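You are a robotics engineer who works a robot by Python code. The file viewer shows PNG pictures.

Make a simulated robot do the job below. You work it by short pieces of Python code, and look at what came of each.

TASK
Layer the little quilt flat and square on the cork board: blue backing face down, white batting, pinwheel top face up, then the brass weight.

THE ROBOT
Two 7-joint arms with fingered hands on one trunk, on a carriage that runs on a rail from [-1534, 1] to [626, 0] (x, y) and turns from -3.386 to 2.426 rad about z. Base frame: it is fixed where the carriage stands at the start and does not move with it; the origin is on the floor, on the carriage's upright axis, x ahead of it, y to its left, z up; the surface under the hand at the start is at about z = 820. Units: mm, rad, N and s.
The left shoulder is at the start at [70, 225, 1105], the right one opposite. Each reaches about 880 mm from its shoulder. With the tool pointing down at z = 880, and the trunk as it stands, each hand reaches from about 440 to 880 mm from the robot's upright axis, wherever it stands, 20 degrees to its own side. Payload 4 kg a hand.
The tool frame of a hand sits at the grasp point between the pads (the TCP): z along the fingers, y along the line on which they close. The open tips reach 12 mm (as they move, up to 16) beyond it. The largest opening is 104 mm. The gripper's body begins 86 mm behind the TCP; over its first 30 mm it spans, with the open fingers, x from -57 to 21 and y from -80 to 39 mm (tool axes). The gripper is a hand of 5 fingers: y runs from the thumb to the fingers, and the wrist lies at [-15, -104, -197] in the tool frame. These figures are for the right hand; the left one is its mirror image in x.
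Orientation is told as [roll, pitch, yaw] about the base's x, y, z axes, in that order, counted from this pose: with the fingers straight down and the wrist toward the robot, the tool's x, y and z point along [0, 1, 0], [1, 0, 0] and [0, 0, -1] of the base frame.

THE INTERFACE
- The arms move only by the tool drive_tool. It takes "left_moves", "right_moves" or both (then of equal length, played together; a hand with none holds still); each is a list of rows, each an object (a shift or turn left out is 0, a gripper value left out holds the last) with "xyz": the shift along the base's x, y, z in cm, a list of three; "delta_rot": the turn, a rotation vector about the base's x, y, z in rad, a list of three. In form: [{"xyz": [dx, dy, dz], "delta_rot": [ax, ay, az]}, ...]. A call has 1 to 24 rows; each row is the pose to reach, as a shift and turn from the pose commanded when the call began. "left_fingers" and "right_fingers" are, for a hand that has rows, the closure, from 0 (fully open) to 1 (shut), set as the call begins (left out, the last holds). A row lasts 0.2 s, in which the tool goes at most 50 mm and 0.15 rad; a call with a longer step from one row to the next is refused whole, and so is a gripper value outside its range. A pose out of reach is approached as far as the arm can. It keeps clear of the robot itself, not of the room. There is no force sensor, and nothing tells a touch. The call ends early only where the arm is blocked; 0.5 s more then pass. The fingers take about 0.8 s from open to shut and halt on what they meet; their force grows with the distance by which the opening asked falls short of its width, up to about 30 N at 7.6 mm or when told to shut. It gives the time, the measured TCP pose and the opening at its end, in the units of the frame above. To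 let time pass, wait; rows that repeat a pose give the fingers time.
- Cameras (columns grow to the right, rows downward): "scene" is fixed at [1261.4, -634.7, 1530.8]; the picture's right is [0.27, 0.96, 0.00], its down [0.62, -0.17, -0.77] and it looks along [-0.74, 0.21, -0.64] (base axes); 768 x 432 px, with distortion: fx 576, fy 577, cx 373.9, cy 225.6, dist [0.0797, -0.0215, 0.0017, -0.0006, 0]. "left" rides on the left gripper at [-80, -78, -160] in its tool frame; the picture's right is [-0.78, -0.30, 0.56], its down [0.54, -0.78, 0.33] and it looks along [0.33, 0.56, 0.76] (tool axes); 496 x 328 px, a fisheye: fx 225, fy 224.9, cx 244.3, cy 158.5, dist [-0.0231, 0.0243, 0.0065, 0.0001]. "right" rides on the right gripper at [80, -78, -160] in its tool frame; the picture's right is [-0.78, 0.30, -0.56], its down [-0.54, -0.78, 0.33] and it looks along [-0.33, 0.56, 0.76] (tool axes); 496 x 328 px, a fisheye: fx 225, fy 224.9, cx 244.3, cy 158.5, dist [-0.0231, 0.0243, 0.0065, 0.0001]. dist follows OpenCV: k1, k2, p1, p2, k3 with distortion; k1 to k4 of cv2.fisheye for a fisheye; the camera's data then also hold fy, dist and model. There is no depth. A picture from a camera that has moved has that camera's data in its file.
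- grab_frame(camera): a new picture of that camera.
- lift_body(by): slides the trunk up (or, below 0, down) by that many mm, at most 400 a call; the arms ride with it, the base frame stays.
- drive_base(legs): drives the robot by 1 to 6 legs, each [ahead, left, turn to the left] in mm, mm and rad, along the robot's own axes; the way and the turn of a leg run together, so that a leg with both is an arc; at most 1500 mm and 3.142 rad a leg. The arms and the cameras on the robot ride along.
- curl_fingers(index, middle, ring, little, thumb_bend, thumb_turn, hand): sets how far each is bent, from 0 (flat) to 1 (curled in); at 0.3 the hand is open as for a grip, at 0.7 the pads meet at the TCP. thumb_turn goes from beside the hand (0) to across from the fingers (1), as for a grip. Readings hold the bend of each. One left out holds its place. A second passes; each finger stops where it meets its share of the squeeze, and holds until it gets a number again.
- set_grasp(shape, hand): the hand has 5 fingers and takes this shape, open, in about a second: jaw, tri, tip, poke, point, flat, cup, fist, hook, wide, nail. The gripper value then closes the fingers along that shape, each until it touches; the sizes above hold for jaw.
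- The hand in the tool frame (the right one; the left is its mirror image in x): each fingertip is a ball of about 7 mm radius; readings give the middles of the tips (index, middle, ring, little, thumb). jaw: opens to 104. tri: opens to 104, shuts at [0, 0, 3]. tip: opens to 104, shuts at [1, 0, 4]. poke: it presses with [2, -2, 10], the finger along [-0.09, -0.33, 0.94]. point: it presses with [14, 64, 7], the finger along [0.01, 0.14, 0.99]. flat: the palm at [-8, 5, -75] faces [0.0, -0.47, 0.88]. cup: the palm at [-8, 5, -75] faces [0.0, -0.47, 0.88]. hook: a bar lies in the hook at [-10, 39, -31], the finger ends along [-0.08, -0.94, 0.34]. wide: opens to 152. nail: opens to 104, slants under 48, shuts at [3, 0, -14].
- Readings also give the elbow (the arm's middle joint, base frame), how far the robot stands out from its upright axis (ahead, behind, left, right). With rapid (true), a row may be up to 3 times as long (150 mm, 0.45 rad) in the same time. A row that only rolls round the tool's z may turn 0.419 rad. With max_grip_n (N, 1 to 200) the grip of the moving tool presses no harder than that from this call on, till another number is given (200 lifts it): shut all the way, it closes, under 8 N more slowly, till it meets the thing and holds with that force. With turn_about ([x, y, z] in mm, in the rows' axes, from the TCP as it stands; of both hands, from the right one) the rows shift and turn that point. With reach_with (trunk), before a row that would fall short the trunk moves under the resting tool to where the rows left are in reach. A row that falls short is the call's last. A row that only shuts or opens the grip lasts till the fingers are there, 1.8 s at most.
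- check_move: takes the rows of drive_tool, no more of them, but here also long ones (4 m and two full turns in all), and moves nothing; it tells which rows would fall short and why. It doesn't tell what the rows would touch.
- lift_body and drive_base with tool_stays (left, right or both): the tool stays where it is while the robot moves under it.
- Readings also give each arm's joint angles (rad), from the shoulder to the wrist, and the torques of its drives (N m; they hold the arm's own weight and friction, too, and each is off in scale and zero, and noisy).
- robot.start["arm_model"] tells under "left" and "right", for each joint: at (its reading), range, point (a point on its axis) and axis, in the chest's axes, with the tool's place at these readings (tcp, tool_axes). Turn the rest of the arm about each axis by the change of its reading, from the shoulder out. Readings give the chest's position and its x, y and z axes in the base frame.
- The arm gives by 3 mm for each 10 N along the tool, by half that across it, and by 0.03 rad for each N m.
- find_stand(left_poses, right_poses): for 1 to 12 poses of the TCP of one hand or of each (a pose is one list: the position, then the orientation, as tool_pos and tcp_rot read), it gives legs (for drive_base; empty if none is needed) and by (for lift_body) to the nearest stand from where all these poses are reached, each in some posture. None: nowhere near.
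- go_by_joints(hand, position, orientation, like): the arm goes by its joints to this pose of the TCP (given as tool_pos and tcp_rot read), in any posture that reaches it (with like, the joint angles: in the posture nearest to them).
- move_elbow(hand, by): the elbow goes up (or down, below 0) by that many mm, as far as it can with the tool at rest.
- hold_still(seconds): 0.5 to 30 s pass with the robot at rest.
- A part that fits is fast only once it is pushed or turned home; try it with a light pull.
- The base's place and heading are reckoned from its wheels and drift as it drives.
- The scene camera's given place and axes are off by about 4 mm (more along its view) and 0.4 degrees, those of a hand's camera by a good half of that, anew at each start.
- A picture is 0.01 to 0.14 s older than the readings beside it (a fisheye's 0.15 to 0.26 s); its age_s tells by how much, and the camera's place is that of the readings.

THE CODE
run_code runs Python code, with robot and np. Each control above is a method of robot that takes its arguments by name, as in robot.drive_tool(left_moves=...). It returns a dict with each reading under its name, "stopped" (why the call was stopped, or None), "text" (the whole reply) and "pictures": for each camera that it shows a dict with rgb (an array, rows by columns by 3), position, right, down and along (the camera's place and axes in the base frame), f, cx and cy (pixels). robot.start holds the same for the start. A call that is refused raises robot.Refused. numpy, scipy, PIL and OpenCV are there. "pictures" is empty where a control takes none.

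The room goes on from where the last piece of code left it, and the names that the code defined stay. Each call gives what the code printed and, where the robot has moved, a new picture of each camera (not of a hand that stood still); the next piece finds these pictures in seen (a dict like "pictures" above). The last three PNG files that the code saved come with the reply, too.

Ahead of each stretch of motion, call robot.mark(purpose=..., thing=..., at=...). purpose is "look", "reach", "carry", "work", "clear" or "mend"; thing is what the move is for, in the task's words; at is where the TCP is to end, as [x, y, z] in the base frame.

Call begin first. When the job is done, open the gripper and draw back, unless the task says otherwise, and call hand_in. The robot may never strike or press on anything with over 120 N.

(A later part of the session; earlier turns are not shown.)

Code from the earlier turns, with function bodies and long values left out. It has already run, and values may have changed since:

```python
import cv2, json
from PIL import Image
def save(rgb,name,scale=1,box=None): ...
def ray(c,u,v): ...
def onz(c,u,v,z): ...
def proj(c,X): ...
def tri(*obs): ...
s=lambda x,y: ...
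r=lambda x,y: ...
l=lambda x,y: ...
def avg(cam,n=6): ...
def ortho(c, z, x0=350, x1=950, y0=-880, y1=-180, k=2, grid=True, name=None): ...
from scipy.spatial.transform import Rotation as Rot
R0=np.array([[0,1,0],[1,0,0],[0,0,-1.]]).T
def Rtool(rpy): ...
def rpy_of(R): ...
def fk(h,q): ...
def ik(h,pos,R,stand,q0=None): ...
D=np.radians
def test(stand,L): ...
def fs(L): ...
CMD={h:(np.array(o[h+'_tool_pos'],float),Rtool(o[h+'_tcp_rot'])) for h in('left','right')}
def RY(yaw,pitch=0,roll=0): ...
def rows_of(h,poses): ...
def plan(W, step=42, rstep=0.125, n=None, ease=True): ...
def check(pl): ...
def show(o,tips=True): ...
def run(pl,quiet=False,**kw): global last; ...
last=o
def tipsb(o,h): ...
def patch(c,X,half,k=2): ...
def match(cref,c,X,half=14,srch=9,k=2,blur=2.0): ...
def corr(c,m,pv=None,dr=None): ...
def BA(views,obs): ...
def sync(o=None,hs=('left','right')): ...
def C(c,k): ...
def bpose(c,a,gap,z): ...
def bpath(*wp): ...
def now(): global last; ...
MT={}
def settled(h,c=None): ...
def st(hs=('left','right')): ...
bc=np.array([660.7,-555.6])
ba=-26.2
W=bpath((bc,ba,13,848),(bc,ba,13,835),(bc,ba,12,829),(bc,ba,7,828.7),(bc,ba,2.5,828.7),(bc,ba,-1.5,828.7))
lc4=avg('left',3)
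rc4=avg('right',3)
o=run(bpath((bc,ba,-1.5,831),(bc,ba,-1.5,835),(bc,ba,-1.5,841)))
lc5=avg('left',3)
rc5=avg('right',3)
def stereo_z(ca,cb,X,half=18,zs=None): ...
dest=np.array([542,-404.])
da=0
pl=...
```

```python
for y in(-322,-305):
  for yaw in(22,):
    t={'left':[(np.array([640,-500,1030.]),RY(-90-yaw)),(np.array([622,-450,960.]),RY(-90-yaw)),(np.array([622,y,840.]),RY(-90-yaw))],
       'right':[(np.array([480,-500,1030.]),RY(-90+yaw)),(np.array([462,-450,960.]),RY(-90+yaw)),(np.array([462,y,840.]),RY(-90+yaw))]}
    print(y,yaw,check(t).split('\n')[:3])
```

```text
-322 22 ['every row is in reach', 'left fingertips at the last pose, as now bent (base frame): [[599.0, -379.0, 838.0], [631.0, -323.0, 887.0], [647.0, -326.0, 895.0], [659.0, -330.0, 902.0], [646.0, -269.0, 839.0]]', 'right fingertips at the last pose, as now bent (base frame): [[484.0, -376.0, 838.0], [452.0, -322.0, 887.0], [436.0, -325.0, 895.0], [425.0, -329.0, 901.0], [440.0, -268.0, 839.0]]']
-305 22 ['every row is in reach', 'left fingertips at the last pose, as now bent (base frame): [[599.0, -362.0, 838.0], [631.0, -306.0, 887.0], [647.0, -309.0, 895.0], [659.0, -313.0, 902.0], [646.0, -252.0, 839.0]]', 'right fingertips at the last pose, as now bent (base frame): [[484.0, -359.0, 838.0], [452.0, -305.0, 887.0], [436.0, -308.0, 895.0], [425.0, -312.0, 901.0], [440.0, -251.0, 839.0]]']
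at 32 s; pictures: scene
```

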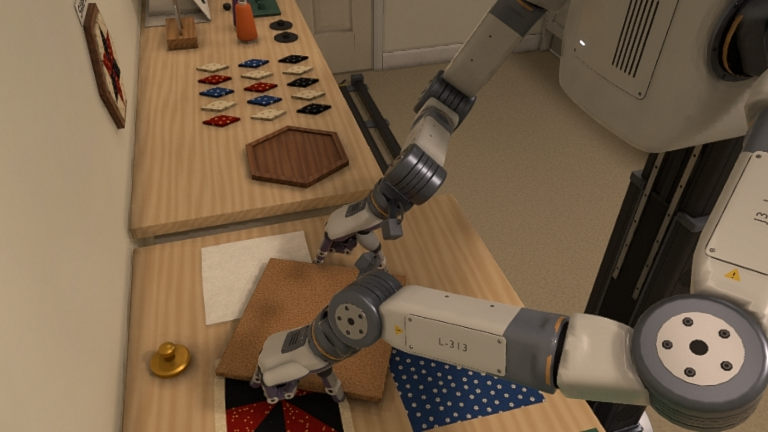

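```python
dest=np.array([538,-398.]);da=0
robot.mark(purpose='carry',thing='cork board',at=[657,-398,829])
pl=plan(bpath((bc+[-4,7],ba+.7,-1.5,849),((bc+dest)/2,ba/2,-1.5,851),(dest+[3,-5],da-.5,-1.5,844),(dest,da,-1.5,828.7)),step=22,rstep=.05)
o=run(pl);print(o['left_joint torques'],o['right_joint torques']);st()
lc6=avg('left',3);rc6=avg('right',3)
print([ (lambda t:None if t is None else t[0][2])(stereo_z(C(lc6,'left'),C(rc6,'right'),[x,y,832])) for x,y in((520,-420),(560,-440),(540,-390),(540,-460))])
```

```text
t 35.4 stopped None chest [619.8, 0.8, 1284.8]
left [ 660.7 -403.6  830.5] err [ 4.5 -5.6  1.8] rpy [  0.2  -0.3 -89.2] w 90.3 elb [985.4, -228.3, 1023.2] q [ 0.58  0.46 -1.41  2.    0.   -1.52  1.4 ]
   tool idx [ 0.3 58.9  2.2] th [  5.7 -57.6   0.8]  base idx [ 661.8 -462.5  828.7] th [ 665.6 -345.9  829.4]
right [ 414.9 -379.1  827.2] err [-4.9 -1.1 -1.5] rpy [ -0.7   0.1 -91.4] w 98.1 elb [122.5, -128.4, 1089.3] q [ 0.13  0.99 -0.98  2.24 -0.01 -1.22  1.31]
   tool idx [ 0.1 59.6  3. ] th [ -2.  -55.1   1.9]  base idx [ 413.5 -438.7  824.1] th [ 414.2 -324.   825.4]
[7.33, -8.87, 3.17, 9.21, 0.6, 3.11, 0.09] [4.97, 0.97, 2.72, 10.83, 0.38, 2.97, 0.06]
left settled [ 662.2 -402.7  829. ] err [ 6.  -4.7  0.3] [  0.   -0.5 -89.2]
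right settled [ 415.4 -378.8  828.4] err [-4.4 -0.8 -0.3] [ -0.6   0.  -91.5]
[np.float64(832.1), np.float64(832.0), np.float64(832.0), np.float64(832.1)]
at 36 s; pictures: scene, right, left
```

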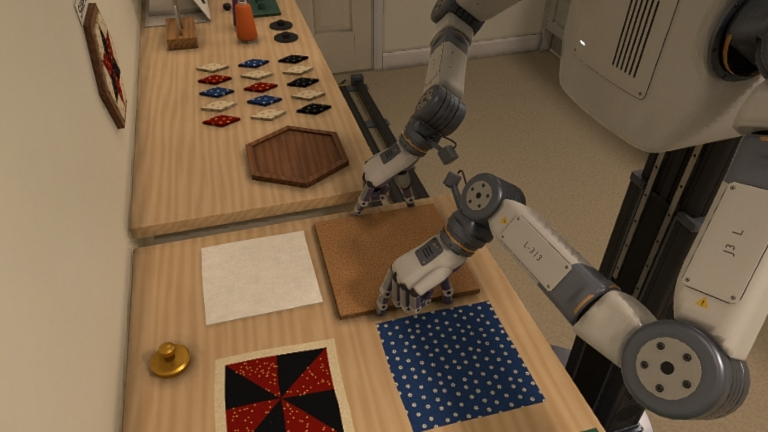

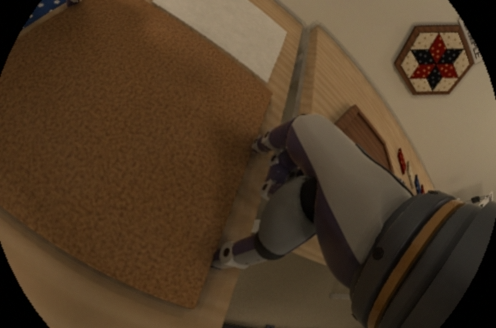

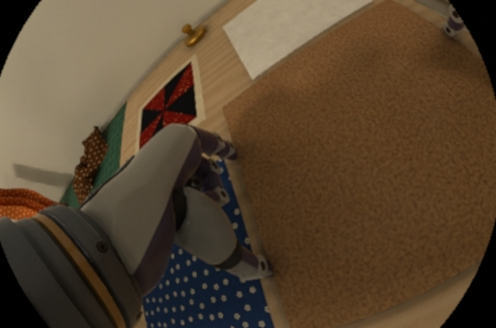

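```python
def fit_quad(c,z,guess,srch=7,margin=12,side=None,ret=False):
    # refine 4 edges of a quadrilateral on plane z by colour gradient; guess: 4 xy corners in order
    G=np.array(guess,float);lines=[];img=np.asarray(c['rgb']).astype(np.float32);allp=[]
    for i in range(4):
        a,b=G[i],G[(i+1)%4];L_=np.linalg.norm(b-a);t=(b-a)/L_;n=np.array([-t[1],t[0]])
        ss=np.arange(margin,L_-margin,3.);dd=np.arange(-srch,srch+.01,.25)
        XY=a+ss[:,None,None]*t+dd[None,:,None]*n
        uv=proj(c,np.c_[XY.reshape(-1,2),np.full(XY.size//2,z)]).reshape(len(ss),len(dd),2).astype(np.float32)
        I=cv2.remap(img,uv[...,0],uv[...,1],cv2.INTER_CUBIC);I=cv2.GaussianBlur(I,(0,0),sigmaX=2.5,sigmaY=.7)
        g=np.linalg.norm(np.gradient(I,axis=1),axis=2);j=g.argmax(1)
        ok=(j>1)&(j<len(dd)-2)&(uv[:,:,1].max(1)<img.shape[0]-1)&(uv[:,:,1].min(1)>0)&(uv[:,:,0].max(1)<img.shape[1]-1)&(uv[:,:,0].min(1)>0)
        if ok.sum()<8:lines.append((a,t,0,0));continue
        s_=ss[ok];d_=dd[j[ok]];best=None;rs=np.random.RandomState(0)
        for _ in range(200):
            k=rs.choice(len(s_),2,replace=False)
            if abs(s_[k[0]]-s_[k[1]])<20:continue
            pf=np.polyfit(s_[k],d_[k],1);inl=abs(np.polyval(pf,s_)-d_)<1.0
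            if best is None or inl.sum()>best.sum():best=inl
        pf=np.polyfit(s_[best],d_[best],1);tt=t+pf[0]*n
        lines.append((a+pf[1]*n,tt/np.linalg.norm(tt),int(best.sum()),len(ss)))
    Cn=[]
    for i in range(4):
        (p,t,_,_),(q,u,_,_)=lines[i-1],lines[i];k=np.linalg.solve(np.c_[t,-u],q-p);Cn.append(p+k[0]*t)
    Cn=np.array(Cn);ang=[(np.degrees(np.arctan2(l_[1][1],l_[1][0]))+45)%90-45 for l_ in lines]
    print('corners',Cn.round(1).tolist(),'ctr',Cn.mean(0).round(1),'sides',np.linalg.norm(Cn-np.roll(Cn,-1,0),axis=1).round(1),'ang',np.round(ang,1),[(l_[2],l_[3]) for l_ in lines])
    return Cn
sc6=C(avg('scene'),'scene')
qb=fit_quad(sc6,819.5,[(680,-473),(875,-473),(875,-278),(682,-278)])
qw=fit_quad(sc6,821.5,[(424,-728),(611,-728),(611,-541),(424,-541)])
qp=fit_quad(sc6,819.5,[(688,-725),(868,-725),(868,-545),(688,-545)])
ortho(sc6,819.5,name='a.png')
def RH(h,yaw=-90,roll=15,pitch=0):
    # roll: top of the hand leans outward; pitch>0: fingers point away from the robot
    sg=1 if h=='left' else -1
    return Rot.from_euler('z',D(yaw)).as_matrix()@Rot.from_euler('y',D(-pitch)).as_matrix()@Rot.from_euler('x',D(-sg*roll)).as_matrix()@R0
for h in('left','right'):print(h,RH(h)@MT[h][0])
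```

```text
corners [[679.7, -472.8], [874.9, -472.5], [878.3, -277.7], [683.5, -277.1]] ctr [ 779.1 -375. ] sides [195.2 194.8 194.8 195.7] ang [ 0.1 -1.  -0.2 -1.1] [(35, 57), (44, 57), (40, 57), (39, 58)]
corners [[424.4, -729.1], [611.5, -730.4], [614.0, -542.6], [426.9, -542.0]] ctr [ 519.2 -636. ] sides [187.1 187.8 187.2 187.2] ang [-0.4 -0.8 -0.2 -0.7] [(54, 55), (55, 55), (55, 55), (55, 55)]
corners [[678.5, -721.2], [868.0, -731.2], [868.0, -548.6], [691.2, -542.2]] ctr [ 776.4 -635.8] sides [189.7 182.5 176.9 179.4] ang [-3.   0.  -2.1 -4. ] [(33, 52), (0, 0), (49, 52), (45, 52)]
left [-35.863  78.    175.254]
right [ 35.863  78.    175.254]
at 38 s; pictures: a.png
```

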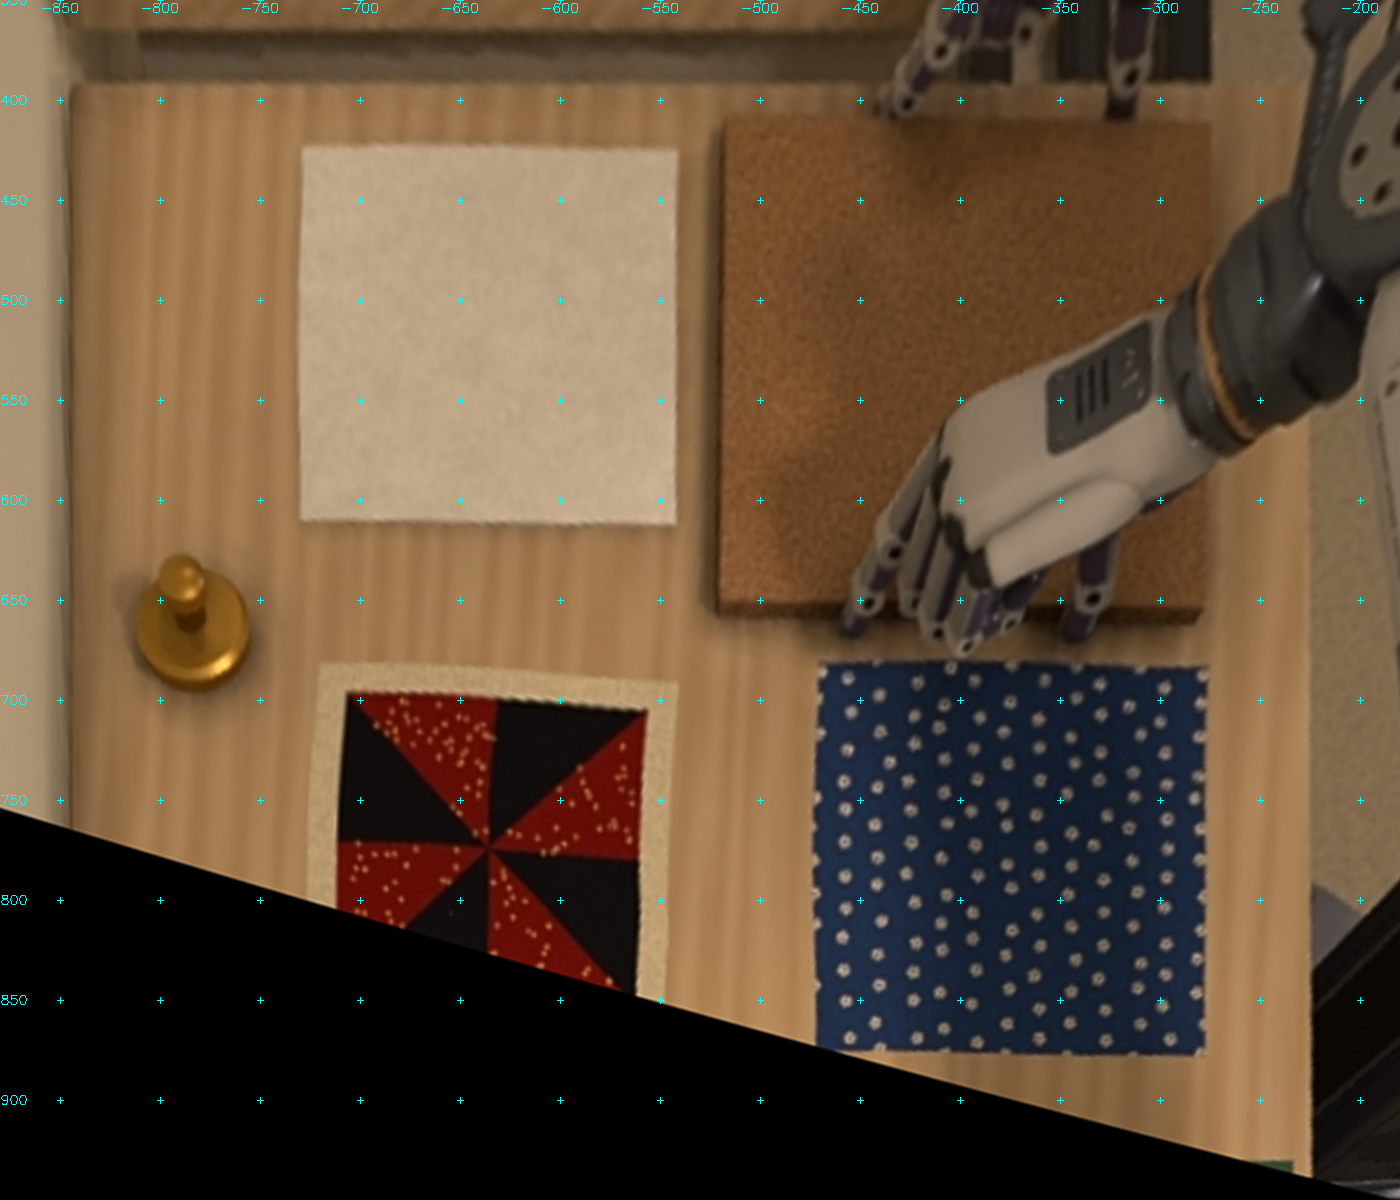

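```python
robot.mark(purpose='clear',thing='cork board',at=[671,-398,868])
o=run(bpath((dest,da,3,828.2),(dest,da,7,828.2),(dest,da,12,829),(dest,da,14,846),(dest,da,14,870)),quiet=True)
robot.mark(purpose='reach',thing='blue backing',at=[853,-444,832])
def two(xc,y,z,half,a=0,pitch=0,roll=15):
    e=np.array([np.cos(D(a)),np.sin(D(a)),0]);c=np.array([xc,y,z],float)
    return {'left':(c+half*e,RH('left',-90+a,roll,pitch)),'right':(c-half*e,RH('right',-90+a,roll,pitch))}
def tpath(*wp):
    Bs=[two(*w) if not isinstance(w,dict) else w for w in wp];return {h:[b[h] for b in Bs] for h in('left','right')}
pl=plan(tpath((680,-425,885,95,0,0,10),(777.5,-444,852,75)));t=check(pl);print(len(pl['left']),t)
if t.startswith('every'):
    o=run(pl,left_fingers=0.62,right_fingers=0.62);st()
    print(o['left_fingertips'],o['right_fingertips'])
    sc7=C(avg('scene',3),'scene');lc7=C(avg('left',3),'left');rc7=C(avg('right',3),'right')
    ortho(lc7,819.5,640,920,-540,-330,4,name='a.png');ortho(rc7,819.5,640,920,-540,-330,4,name='b.png')
```

```text
10 every row is in reach
left fingertips at the last pose, as now bent (base frame): [[851.0, -503.0, 850.0], [873.0, -441.0, 895.0], [890.0, -438.0, 898.0], [904.0, -437.0, 902.0], [851.0, -386.0, 850.0]]
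right fingertips at the last pose, as now bent (base frame): [[704.0, -500.0, 848.0], [681.0, -441.0, 895.0], [664.0, -438.0, 898.0], [652.0, -437.0, 901.0], [703.0, -385.0, 850.0]]
t 42.9 stopped None chest [619.2, 0.3, 1284.9]
left [ 851.3 -444.6  850.7] err [-1.2 -0.6 -1.3] rpy [-15.2   0.2 -90.2] w 39.3 elb [1145.0, -138.5, 1144.3] q [ 0.54  1.1  -1.19  2.04  0.39 -0.74  1.28]
   tool idx [ 0.9 27.   4.1] th [ -0.2 -28.    3.6]  base idx [ 851.  -471.6  846.4] th [ 850.3 -416.6  847.4]
right [ 705.1 -444.8  850.1] err [ 2.6 -0.8 -1.9] rpy [ 15.1   0.2 -89.9] w 41.4 elb [341.5, -227.1, 983.9] q [ 0.42  0.23 -1.12  1.84 -0.04 -1.36  1.32]
   tool idx [ 0.4 27.3  4. ] th [  0.3 -28.5   2.7]  base idx [ 706.6 -472.1  846.3] th [ 706.  -416.3  847.7]
left settled [ 851.6 -444.6  851.4] err [-0.9 -0.6 -0.6] [-15.5   0.2 -90.1]
right settled [ 704.7 -444.3  849.3] err [ 2.2 -0.3 -2.7] [ 15.1  -0.  -89.9]
[[0.9, 27.0, 4.1], [9.3, -4.3, -46.9], [24.8, -7.7, -55.6], [35.2, -7.7, -61.3], [-0.2, -28.0, 3.6]] [[0.4, 27.3, 4.0], [-9.1, -4.4, -47.3], [-24.9, -7.5, -55.2], [-36.6, -8.1, -61.7], [0.3, -28.5, 2.7]]
at 43 s; pictures: scene, right, left, a.png, b.png
```

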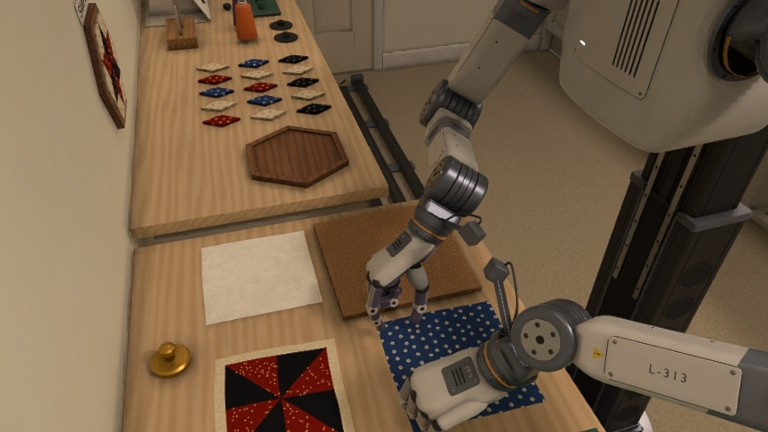

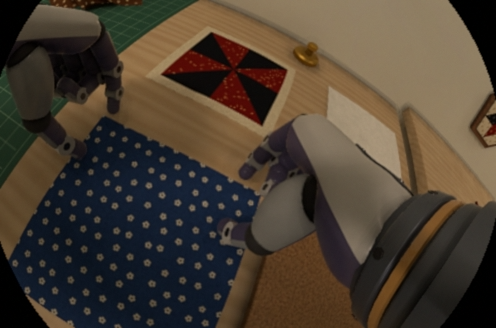

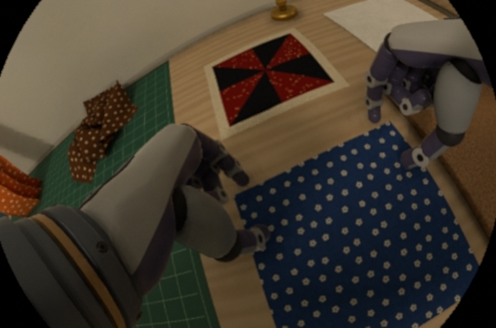

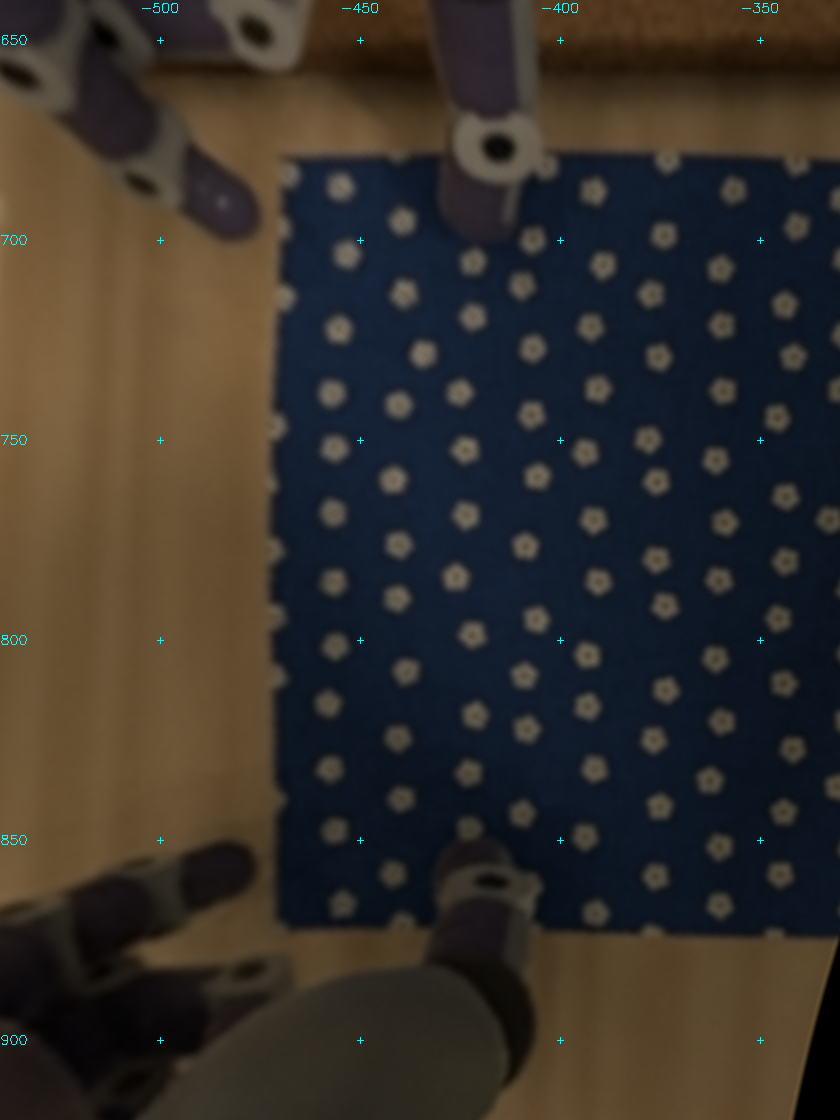

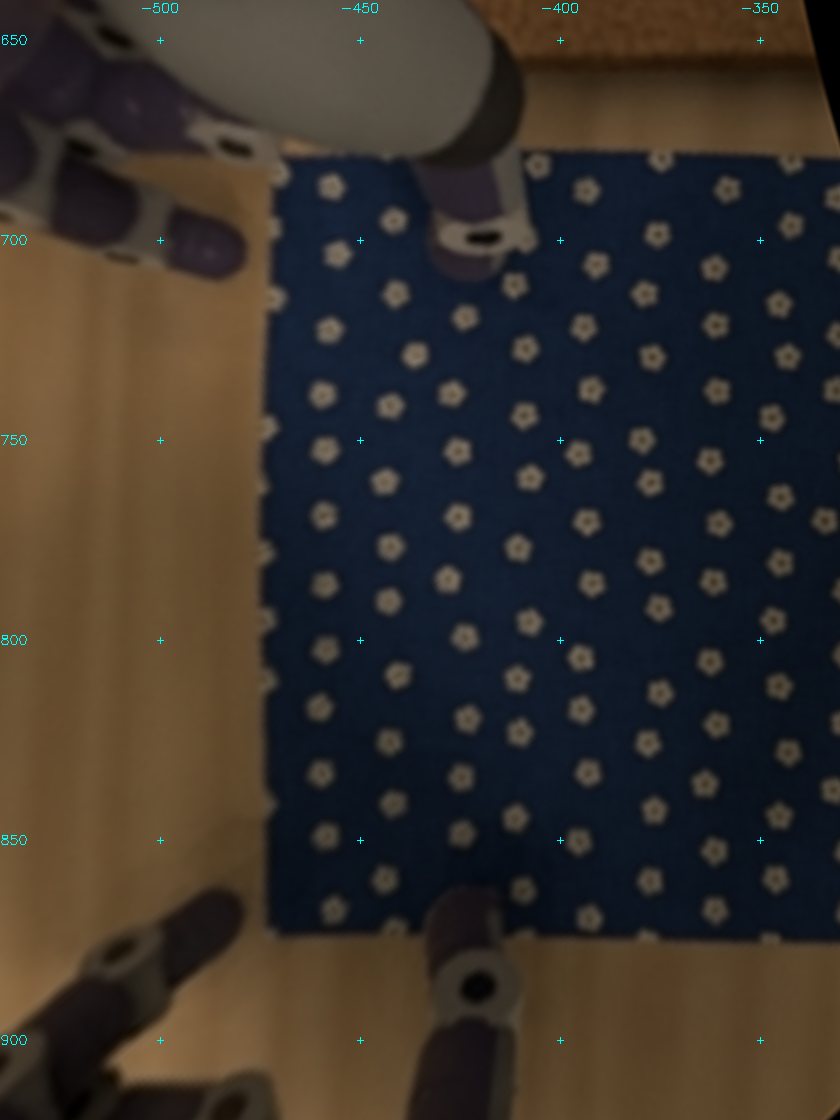

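```python
def sync2(hs=('left','right'),w=1.0):
    for h in hs:
        p,R=settled(h);pm=(p+np.array(last[h+'_tool_pos']))/2
        CMD[h]=(CMD[h][0]+w*(pm-CMD[h][0]),CMD[h][1])
sync2()
print(last['left_joint torques'],last['right_joint torques'])
o=run(tpath((777.5,-440,839,75),(777.5,-439,832,75),(777.5,-439,829,75)));st()
print(o['left_joint torques'],o['right_joint torques'])
```

```text
[8.55, 5.64, 7.1, 5.58, -0.64, 0.38, -0.14] [8.19, -2.29, 4.38, 7.02, -0.68, 0.5, -0.05]
t 43.9 stopped None chest [619.0, 1.6, 1285.7]
left [ 851.5 -438.3  832.7] err [-1.   0.7  3.7] rpy [-15.2   0.2 -90.2] w 39.8 elb [1140.4, -134.6, 1134.4] q [ 0.5   1.08 -1.19  2.    0.34 -0.7   1.3 ]
   tool idx [ 0.9 27.   4.1] th [ -0.2 -28.    3.6]  base idx [ 851.2 -465.3  828.4] th [ 850.5 -410.3  829.4]
right [ 699.7 -438.8  831.6] err [-2.8  0.2  2.6] rpy [ 15.2   0.1 -89.8] w 41.4 elb [337.3, -218.3, 980.2] q [ 0.39  0.25 -1.13  1.81 -0.07 -1.31  1.33]
   tool idx [ 0.4 27.3  4. ] th [  0.3 -28.5   2.7]  base idx [ 701.2 -466.1  827.8] th [ 700.6 -410.3  829.1]
left settled [ 852.2 -437.3  833.5] err [-0.3  1.7  4.5] [-15.3   0.1 -90.2]
right settled [ 701.3 -438.2  833.1] err [-1.2  0.8  4.1] [ 15.1  -0.  -90. ]
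[7.31, 5.15, 4.62, 4.08, -0.23, 0.12, -0.3] [7.28, -1.78, 3.78, 5.7, -0.35, 0.27, -0.06]
at 44 s; pictures: scene, right, left
```

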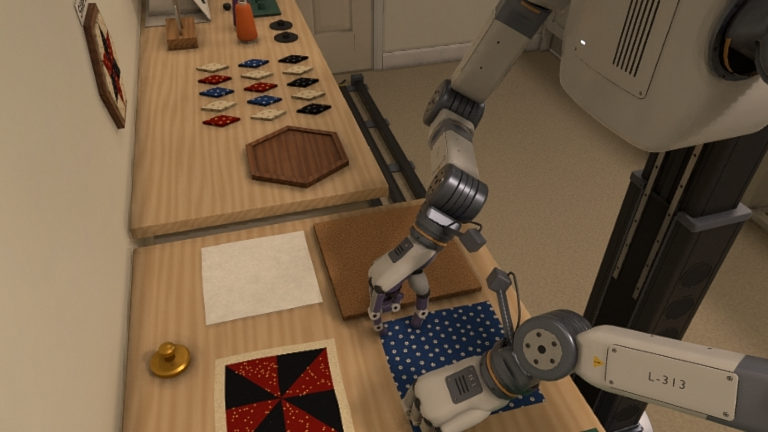

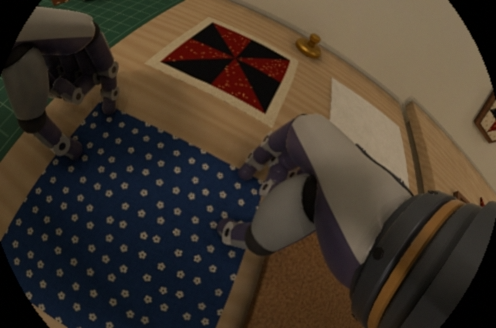

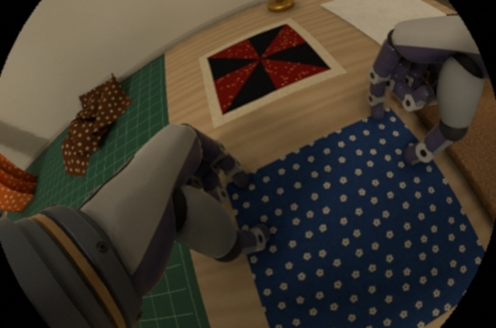

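```python
def force(h,o,tau0):
    q=np.array(o[h+'_joint angles']);J=np.zeros((3,7));p0=fk(h,q)[0]
    for i in range(7):
        d=q.copy();d[i]+=1e-4;J[:,i]=(fk(h,d)[0]-p0)/1e-4/1000
    w=np.array([1,1,1.5,1.5,4,4,4.]);dt=np.array(o[h+'_joint torques'])-tau0
    F=np.linalg.lstsq(-J.T*w[:,None],dt*w,rcond=None)[0]
    return (np.array(o['chest axes']).T@F).round(1),(dt+J.T@F).round(1)
tl=np.array([8.55,5.64,7.1,5.58,-0.64,0.38,-0.14]);tr=np.array([8.19,-2.29,4.38,7.02,-0.68,0.5,-0.05])
print(force('left',last,tl),force('right',last,tr))
def zoom(h,X,half=60,k=6,c=None,gain=1.7):
    c=c or C(avg(h,4),h);u,v=proj(c,X)[0];u=int(np.clip(u,half,c['rgb'].shape[1]-half));v=int(np.clip(v,half,c['rgb'].shape[0]-half))
    im=(np.asarray(c['rgb'])[v-half:v+half,u-half:u+half]*gain).clip(0,255).astype(np.uint8)
    return cv2.resize(im,None,fx=k,fy=k,interpolation=cv2.INTER_CUBIC)
def look4(name='a.png',half=60,k=5):
    cl=C(avg('left',4),'left');cr=C(avg('right',4),'right');L_,R_=CMD['left'][0],CMD['right'][0]
    Image.fromarray(np.concatenate([np.concatenate([zoom('left',L_,half,k,cl),zoom('left',R_,half,k,cl)],1),np.concatenate([zoom('right',L_,half,k,cr),zoom('right',R_,half,k,cr)],1)],0)).save(name)
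    return cl,cr
_=look4()
```

```text
(array([1.5, 0.9, 7. ]), array([ 1.1,  0.3, -0.4, -0.2,  0.1,  0.1, -0.1])) (array([-0.6,  0.3,  3.6]), array([ 0.3, -0.1,  0.1, -0.1,  0.1, -0. ,  0. ]))
at 44 s; pictures: a.png
```

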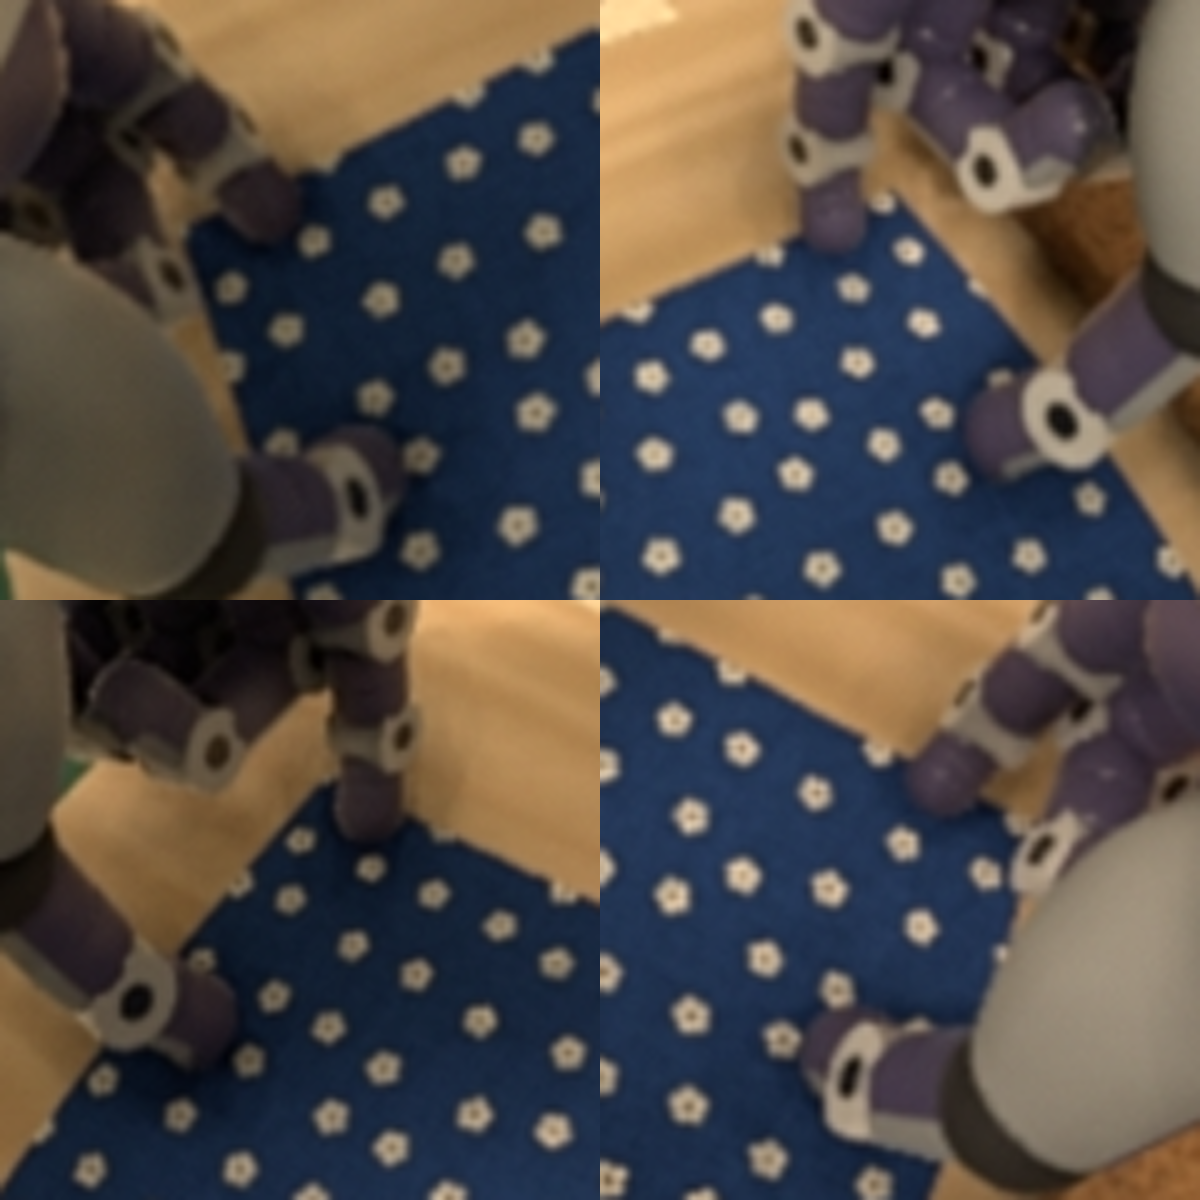

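```python
o=run(tpath((777.5,-439,829,75),(777.5,-439,829,75),(777.5,-439,829,75),(777.5,-439,829,75)),left_fingers=1,right_fingers=1,max_grip_n=12);st()
print(force('left',last,tl),force('right',last,tr))
_=look4()
```

```text
t 45.6 stopped None chest [618.8, 1.8, 1285.5]
left [ 851.6 -437.7  832. ] err [-0.9  1.3  3. ] rpy [-15.2   0.3 -90.2] w 4.9 elb [1140.1, -137.2, 1132.7] q [ 0.5   1.08 -1.19  2.    0.34 -0.71  1.3 ]
   tool idx [-1.1  6.6  4.9] th [ -1.8 -15.3   3.2]  base idx [ 849.2 -444.3  827.5] th [ 849.1 -422.4  829.5]
right [ 699.5 -438.4  832.4] err [-3.   0.6  3.4] rpy [ 15.3   0.1 -89.8] w 6.3 elb [339.8, -219.2, 977.2] q [ 0.39  0.25 -1.13  1.82 -0.07 -1.31  1.33]
   tool idx [0.5 8.1 4.2] th [  1.5 -13.6   3.2]  base idx [ 701.1 -446.5  828.5] th [ 701.8 -424.8  829.7]
left settled [ 851.7 -436.7  833.2] err [-0.8  2.3  4.2] [-15.3   0.2 -90.2]
right settled [ 700.2 -439.2  833.9] err [-2.3 -0.2  4.9] [ 15.2  -0.1 -90. ]
(array([0.6, 2.9, 7.2]), array([-0.3,  0.5, -0. , -0.1, -0. ,  0.1, -0. ])) (array([0.7, 0.5, 2.5]), array([ 0.4, -0.1, -0.2, -0. , -0. , -0. ,  0.1]))
at 46 s; pictures: scene, right, left, a.png
```

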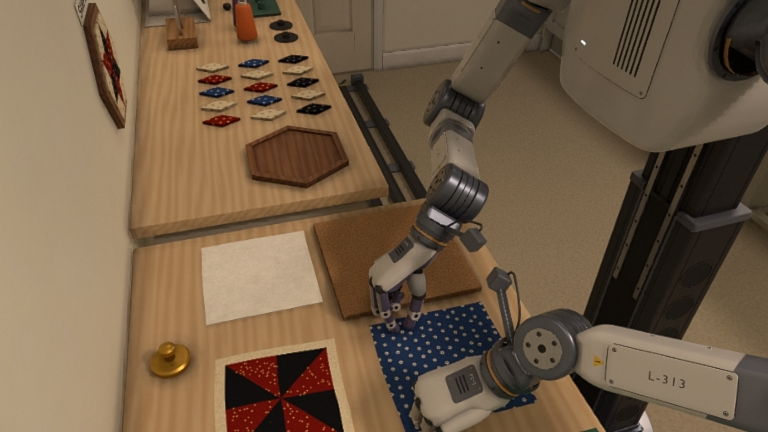

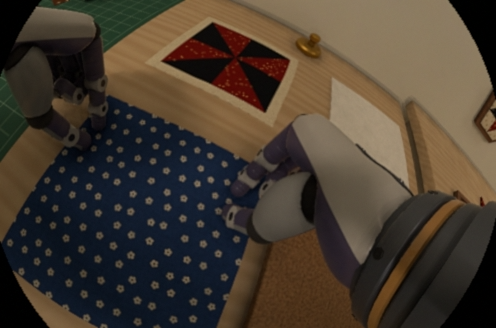

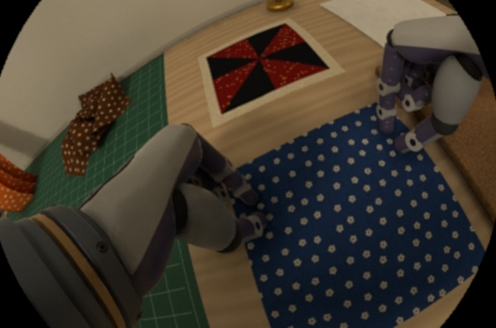

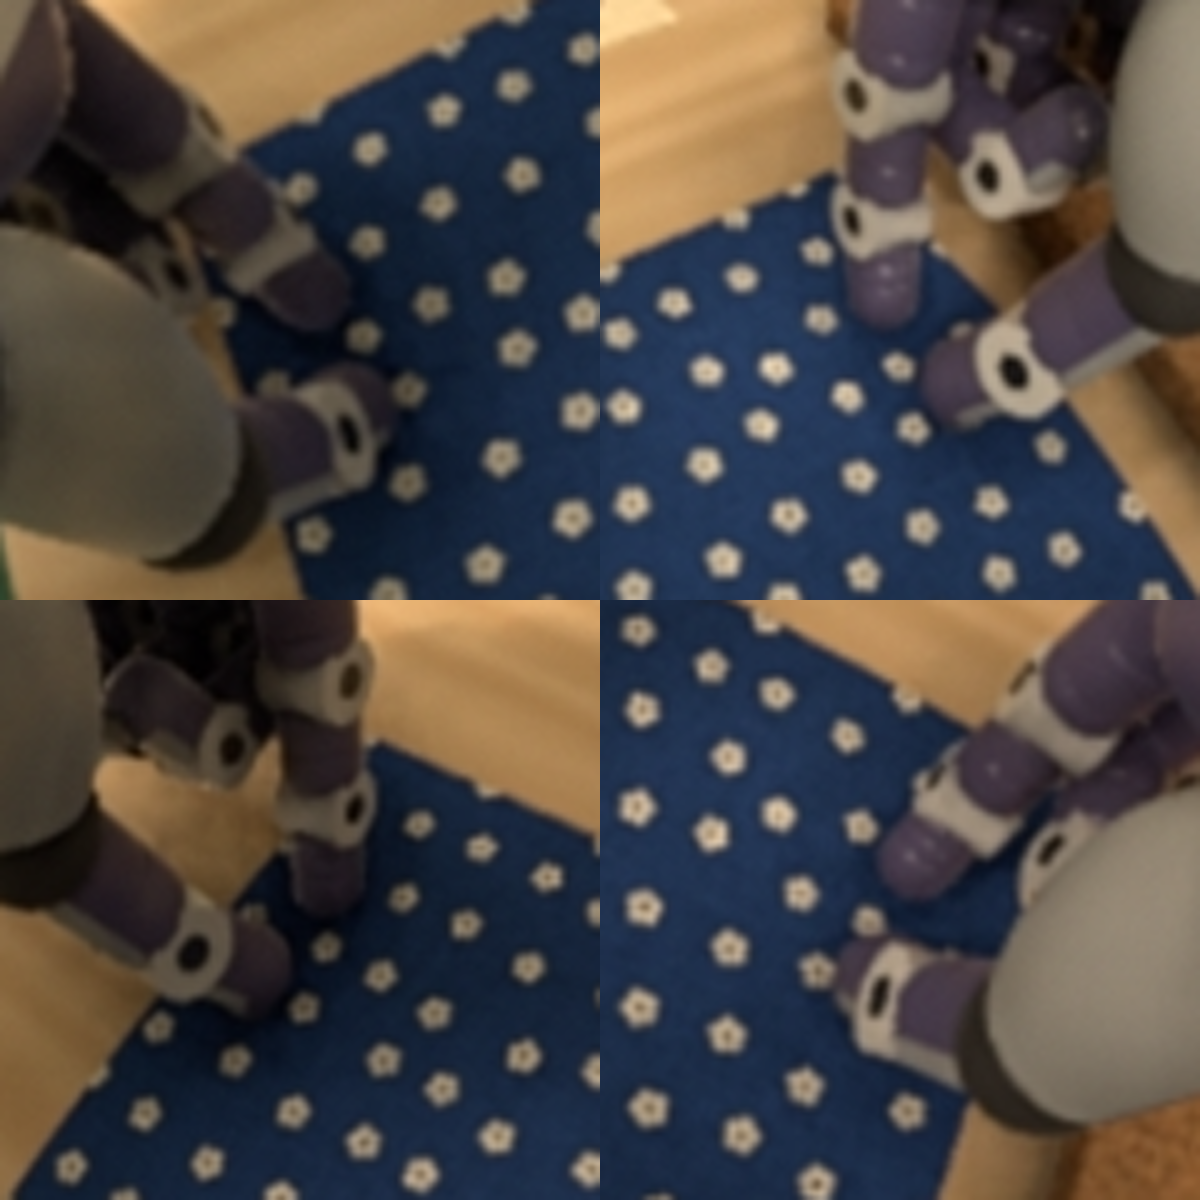

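```python
robot.mark(purpose='mend',thing='blue backing',at=[853,-450,830])
o=run(tpath((777.5,-439,840,75,0,-1.5)),quiet=True)
o=run(tpath((777.5,-446,841,75,0,-3),(777.5,-451,840,75,0,-3),(777.5,-451,839,75,0,-3)),left_fingers=.62,right_fingers=.62);st()
tl=np.array(o['left_joint torques']);tr=np.array(o['right_joint torques'])
cl,cr=look4('c.png')
ortho(cl,819.5,640,920,-540,-330,4,name='a.png');ortho(cr,819.5,640,920,-540,-330,4,name='b.png')
```

```text
t 48.9 stopped None chest [618.3, -1.0, 1284.3]
left [ 853.3 -450.5  839.4] err [0.8 0.5 0.4] rpy [-15.2   3.  -89.9] w 36.6 elb [1140.1, -150.6, 1143.3] q [ 0.59  1.07 -1.23  1.97  0.48 -0.74  1.23]
   tool idx [-0.5 27.2  4.3] th [ -0.5 -27.7   3.2]  base idx [ 851.7 -477.5  833.9] th [ 851.9 -422.7  837.9]
right [ 698.5 -449.6  840.5] err [-4.   1.4  1.5] rpy [ 15.    3.2 -89.7] w 37.4 elb [344.2, -232.2, 983.4] q [ 0.43  0.23 -1.09  1.79  0.03 -1.34  1.29]
   tool idx [ 0.7 27.7  3.9] th [  0.5 -28.2   3.1]  base idx [ 700.3 -477.   835.4] th [ 699.7 -421.3  839.2]
left settled [ 853.6 -449.8  839.9] err [1.1 1.2 0.9] [-15.3   3.2 -90.1]
right settled [ 699.  -450.3  840.2] err [-3.5  0.7  1.2] [ 15.    3.2 -90. ]
at 49 s; pictures: scene, right, left, c.png, a.png, b.png
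```

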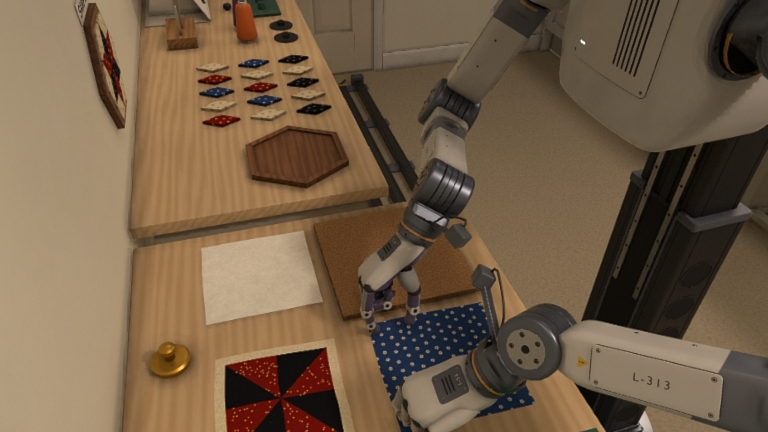

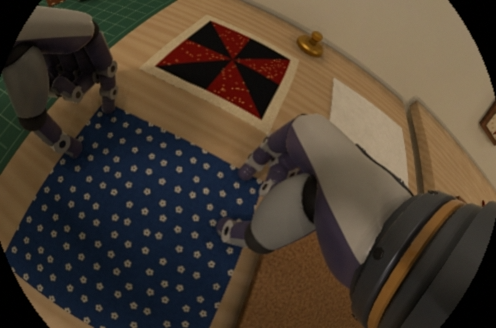

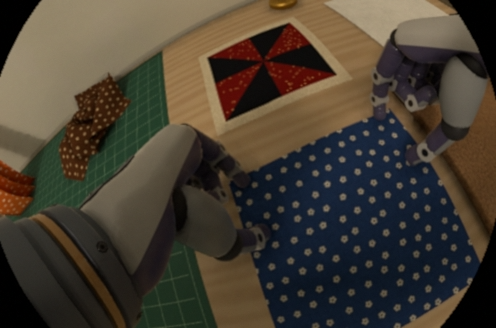

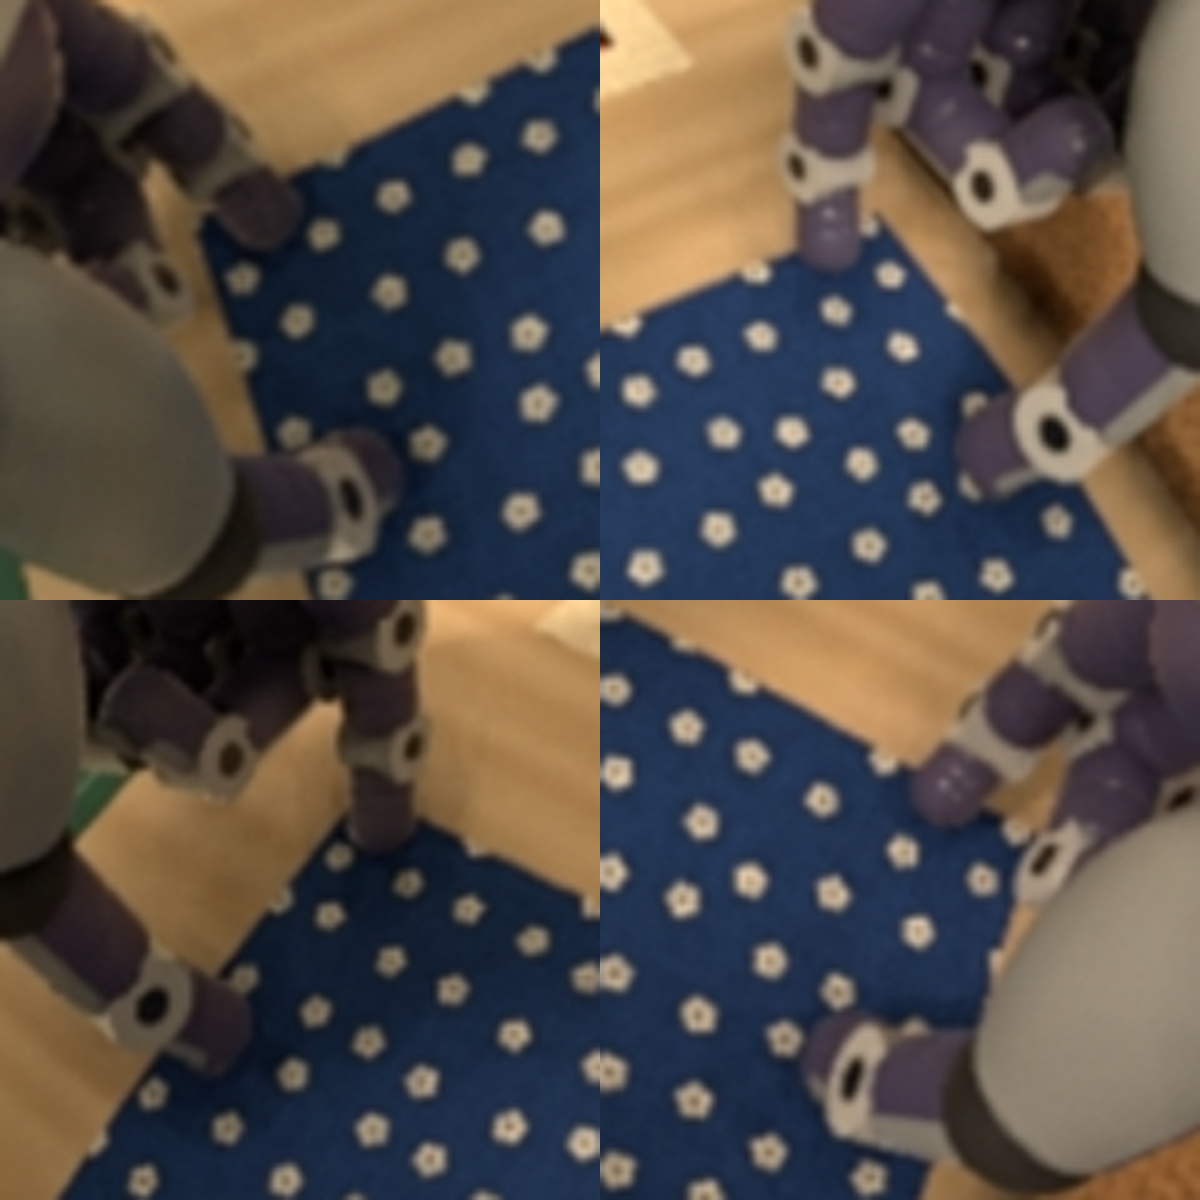

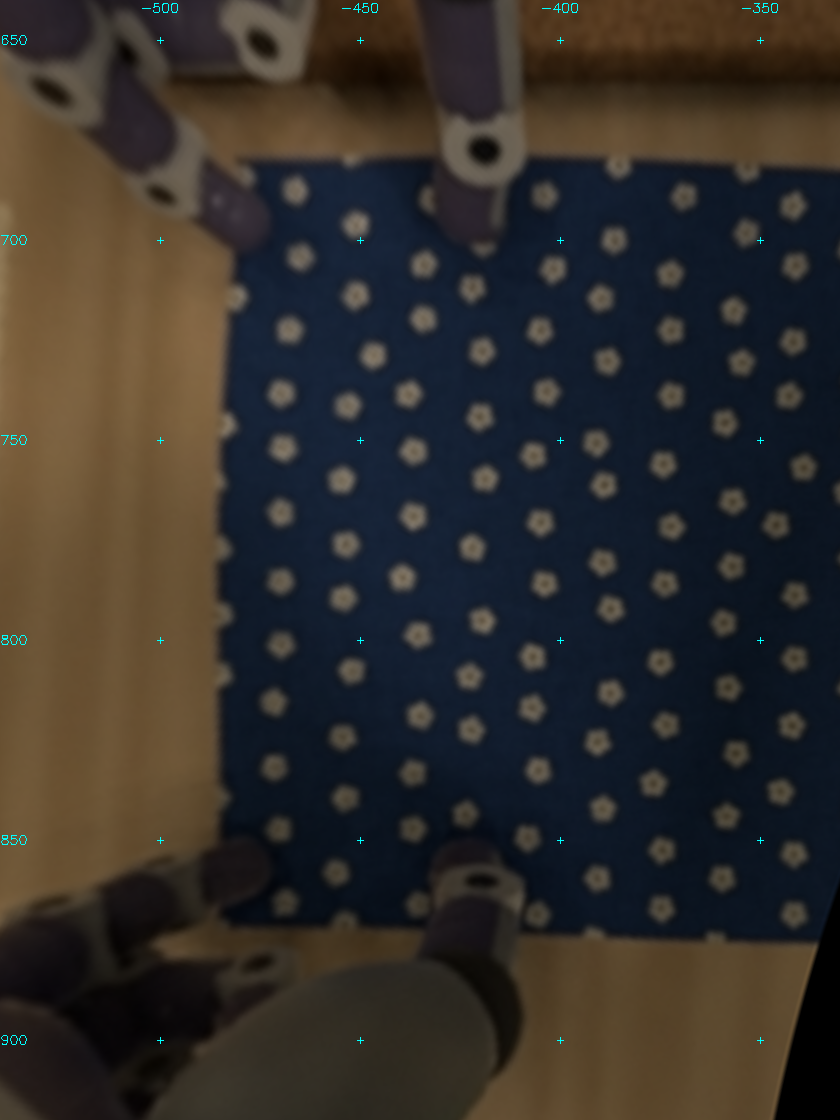

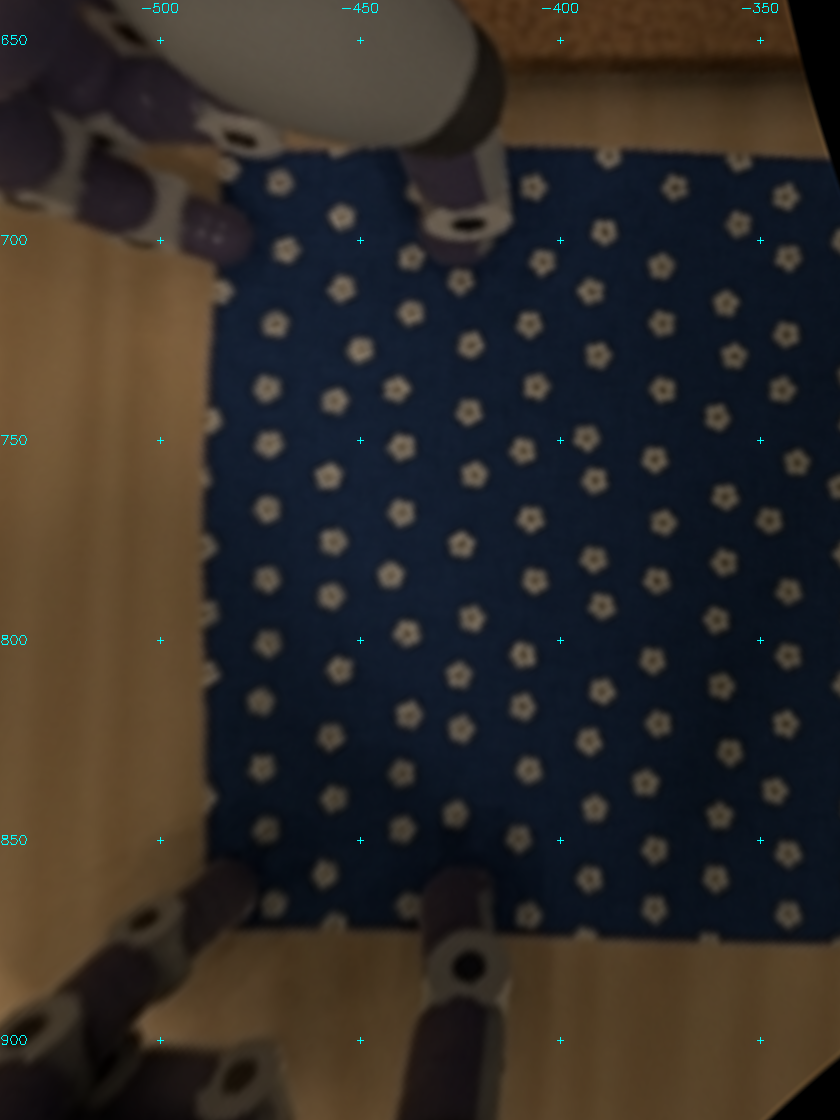

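```python
a1={'left':(np.array([852,-453.,833]),RH('left',pitch=-2.3)),'right':(np.array([702.5,-450.5,832.5]),RH('right',pitch=-2.3))}
a2={'left':(np.array([852,-453.,827.5]),RH('left',pitch=-2.3)),'right':(np.array([702.5,-450.5,826.5]),RH('right',pitch=-2.3))}
o=run(tpath(a1,a2));st()
print(force('left',last,tl),force('right',last,tr))
cl,cr=look4('c.png')
print([ (lambda t:None if t is None else t[0][2])(stereo_z(C(lc6,'left'),C(rc6,'right'),[x,y,832])) for x,y in((520,-420),)])
sc8=C(avg('scene',4),'scene')
for z in(826,):fit_quad(sc8,z,[(418,-520),(658,-520),(658,-280),(418,-280)])
```

```text
t 49.8 stopped None chest [618.8, 1.7, 1286.0]
left [ 853.7 -453.9  831.7] err [ 1.7 -0.9  4.2] rpy [-15.1   1.8 -90. ] w 37.6 elb [1140.3, -153.3, 1136.0] q [ 0.57  1.05 -1.22  1.94  0.44 -0.72  1.24]
   tool idx [-0.7 23.9  2.5] th [ -0.5 -27.7   3.2]  base idx [ 852.4 -477.7  828.7] th [ 852.4 -426.1  829.6]
right [ 699.5 -450.2  832.7] err [-3.   0.3  6.2] rpy [ 15.2   1.7 -90. ] w 37.7 elb [346.0, -225.2, 982.1] q [ 0.41  0.23 -1.1   1.78 -0.01 -1.31  1.3 ]
   tool idx [ 0.7 27.7  3.9] th [  0.5 -28.2   3.1]  base idx [ 701.2 -477.8  828.3] th [ 700.8 -421.9  830.7]
left settled [ 852.8 -455.2  832.1] err [ 0.8 -2.2  4.6] [-15.2   1.7 -90. ]
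right settled [ 700.2 -449.6  833.3] err [-2.3  0.9  6.8] [ 14.9   1.9 -90.1]
(array([ 1.9, -1.1,  7.6]), array([-0. , -0.1,  0.1,  0. , -0. , -0. ,  0.1])) (array([-2.8, -0.4,  7.4]), array([ 0.1, -0.1,  0.2, -0.1,  0.1, -0. ,  0. ]))
[np.float64(832.1)]
corners [[417.2, -520.2], [658.5, -517.9], [656.8, -286.0], [415.8, -285.6]] ctr [ 537.1 -402.4] sides [241.2 231.9 241.  234.6] ang [ 0.5  0.4 -0.1  0.3] [(60, 72), (49, 72), (25, 72), (52, 72)]
at 50 s; pictures: scene, right, left, c.png
```

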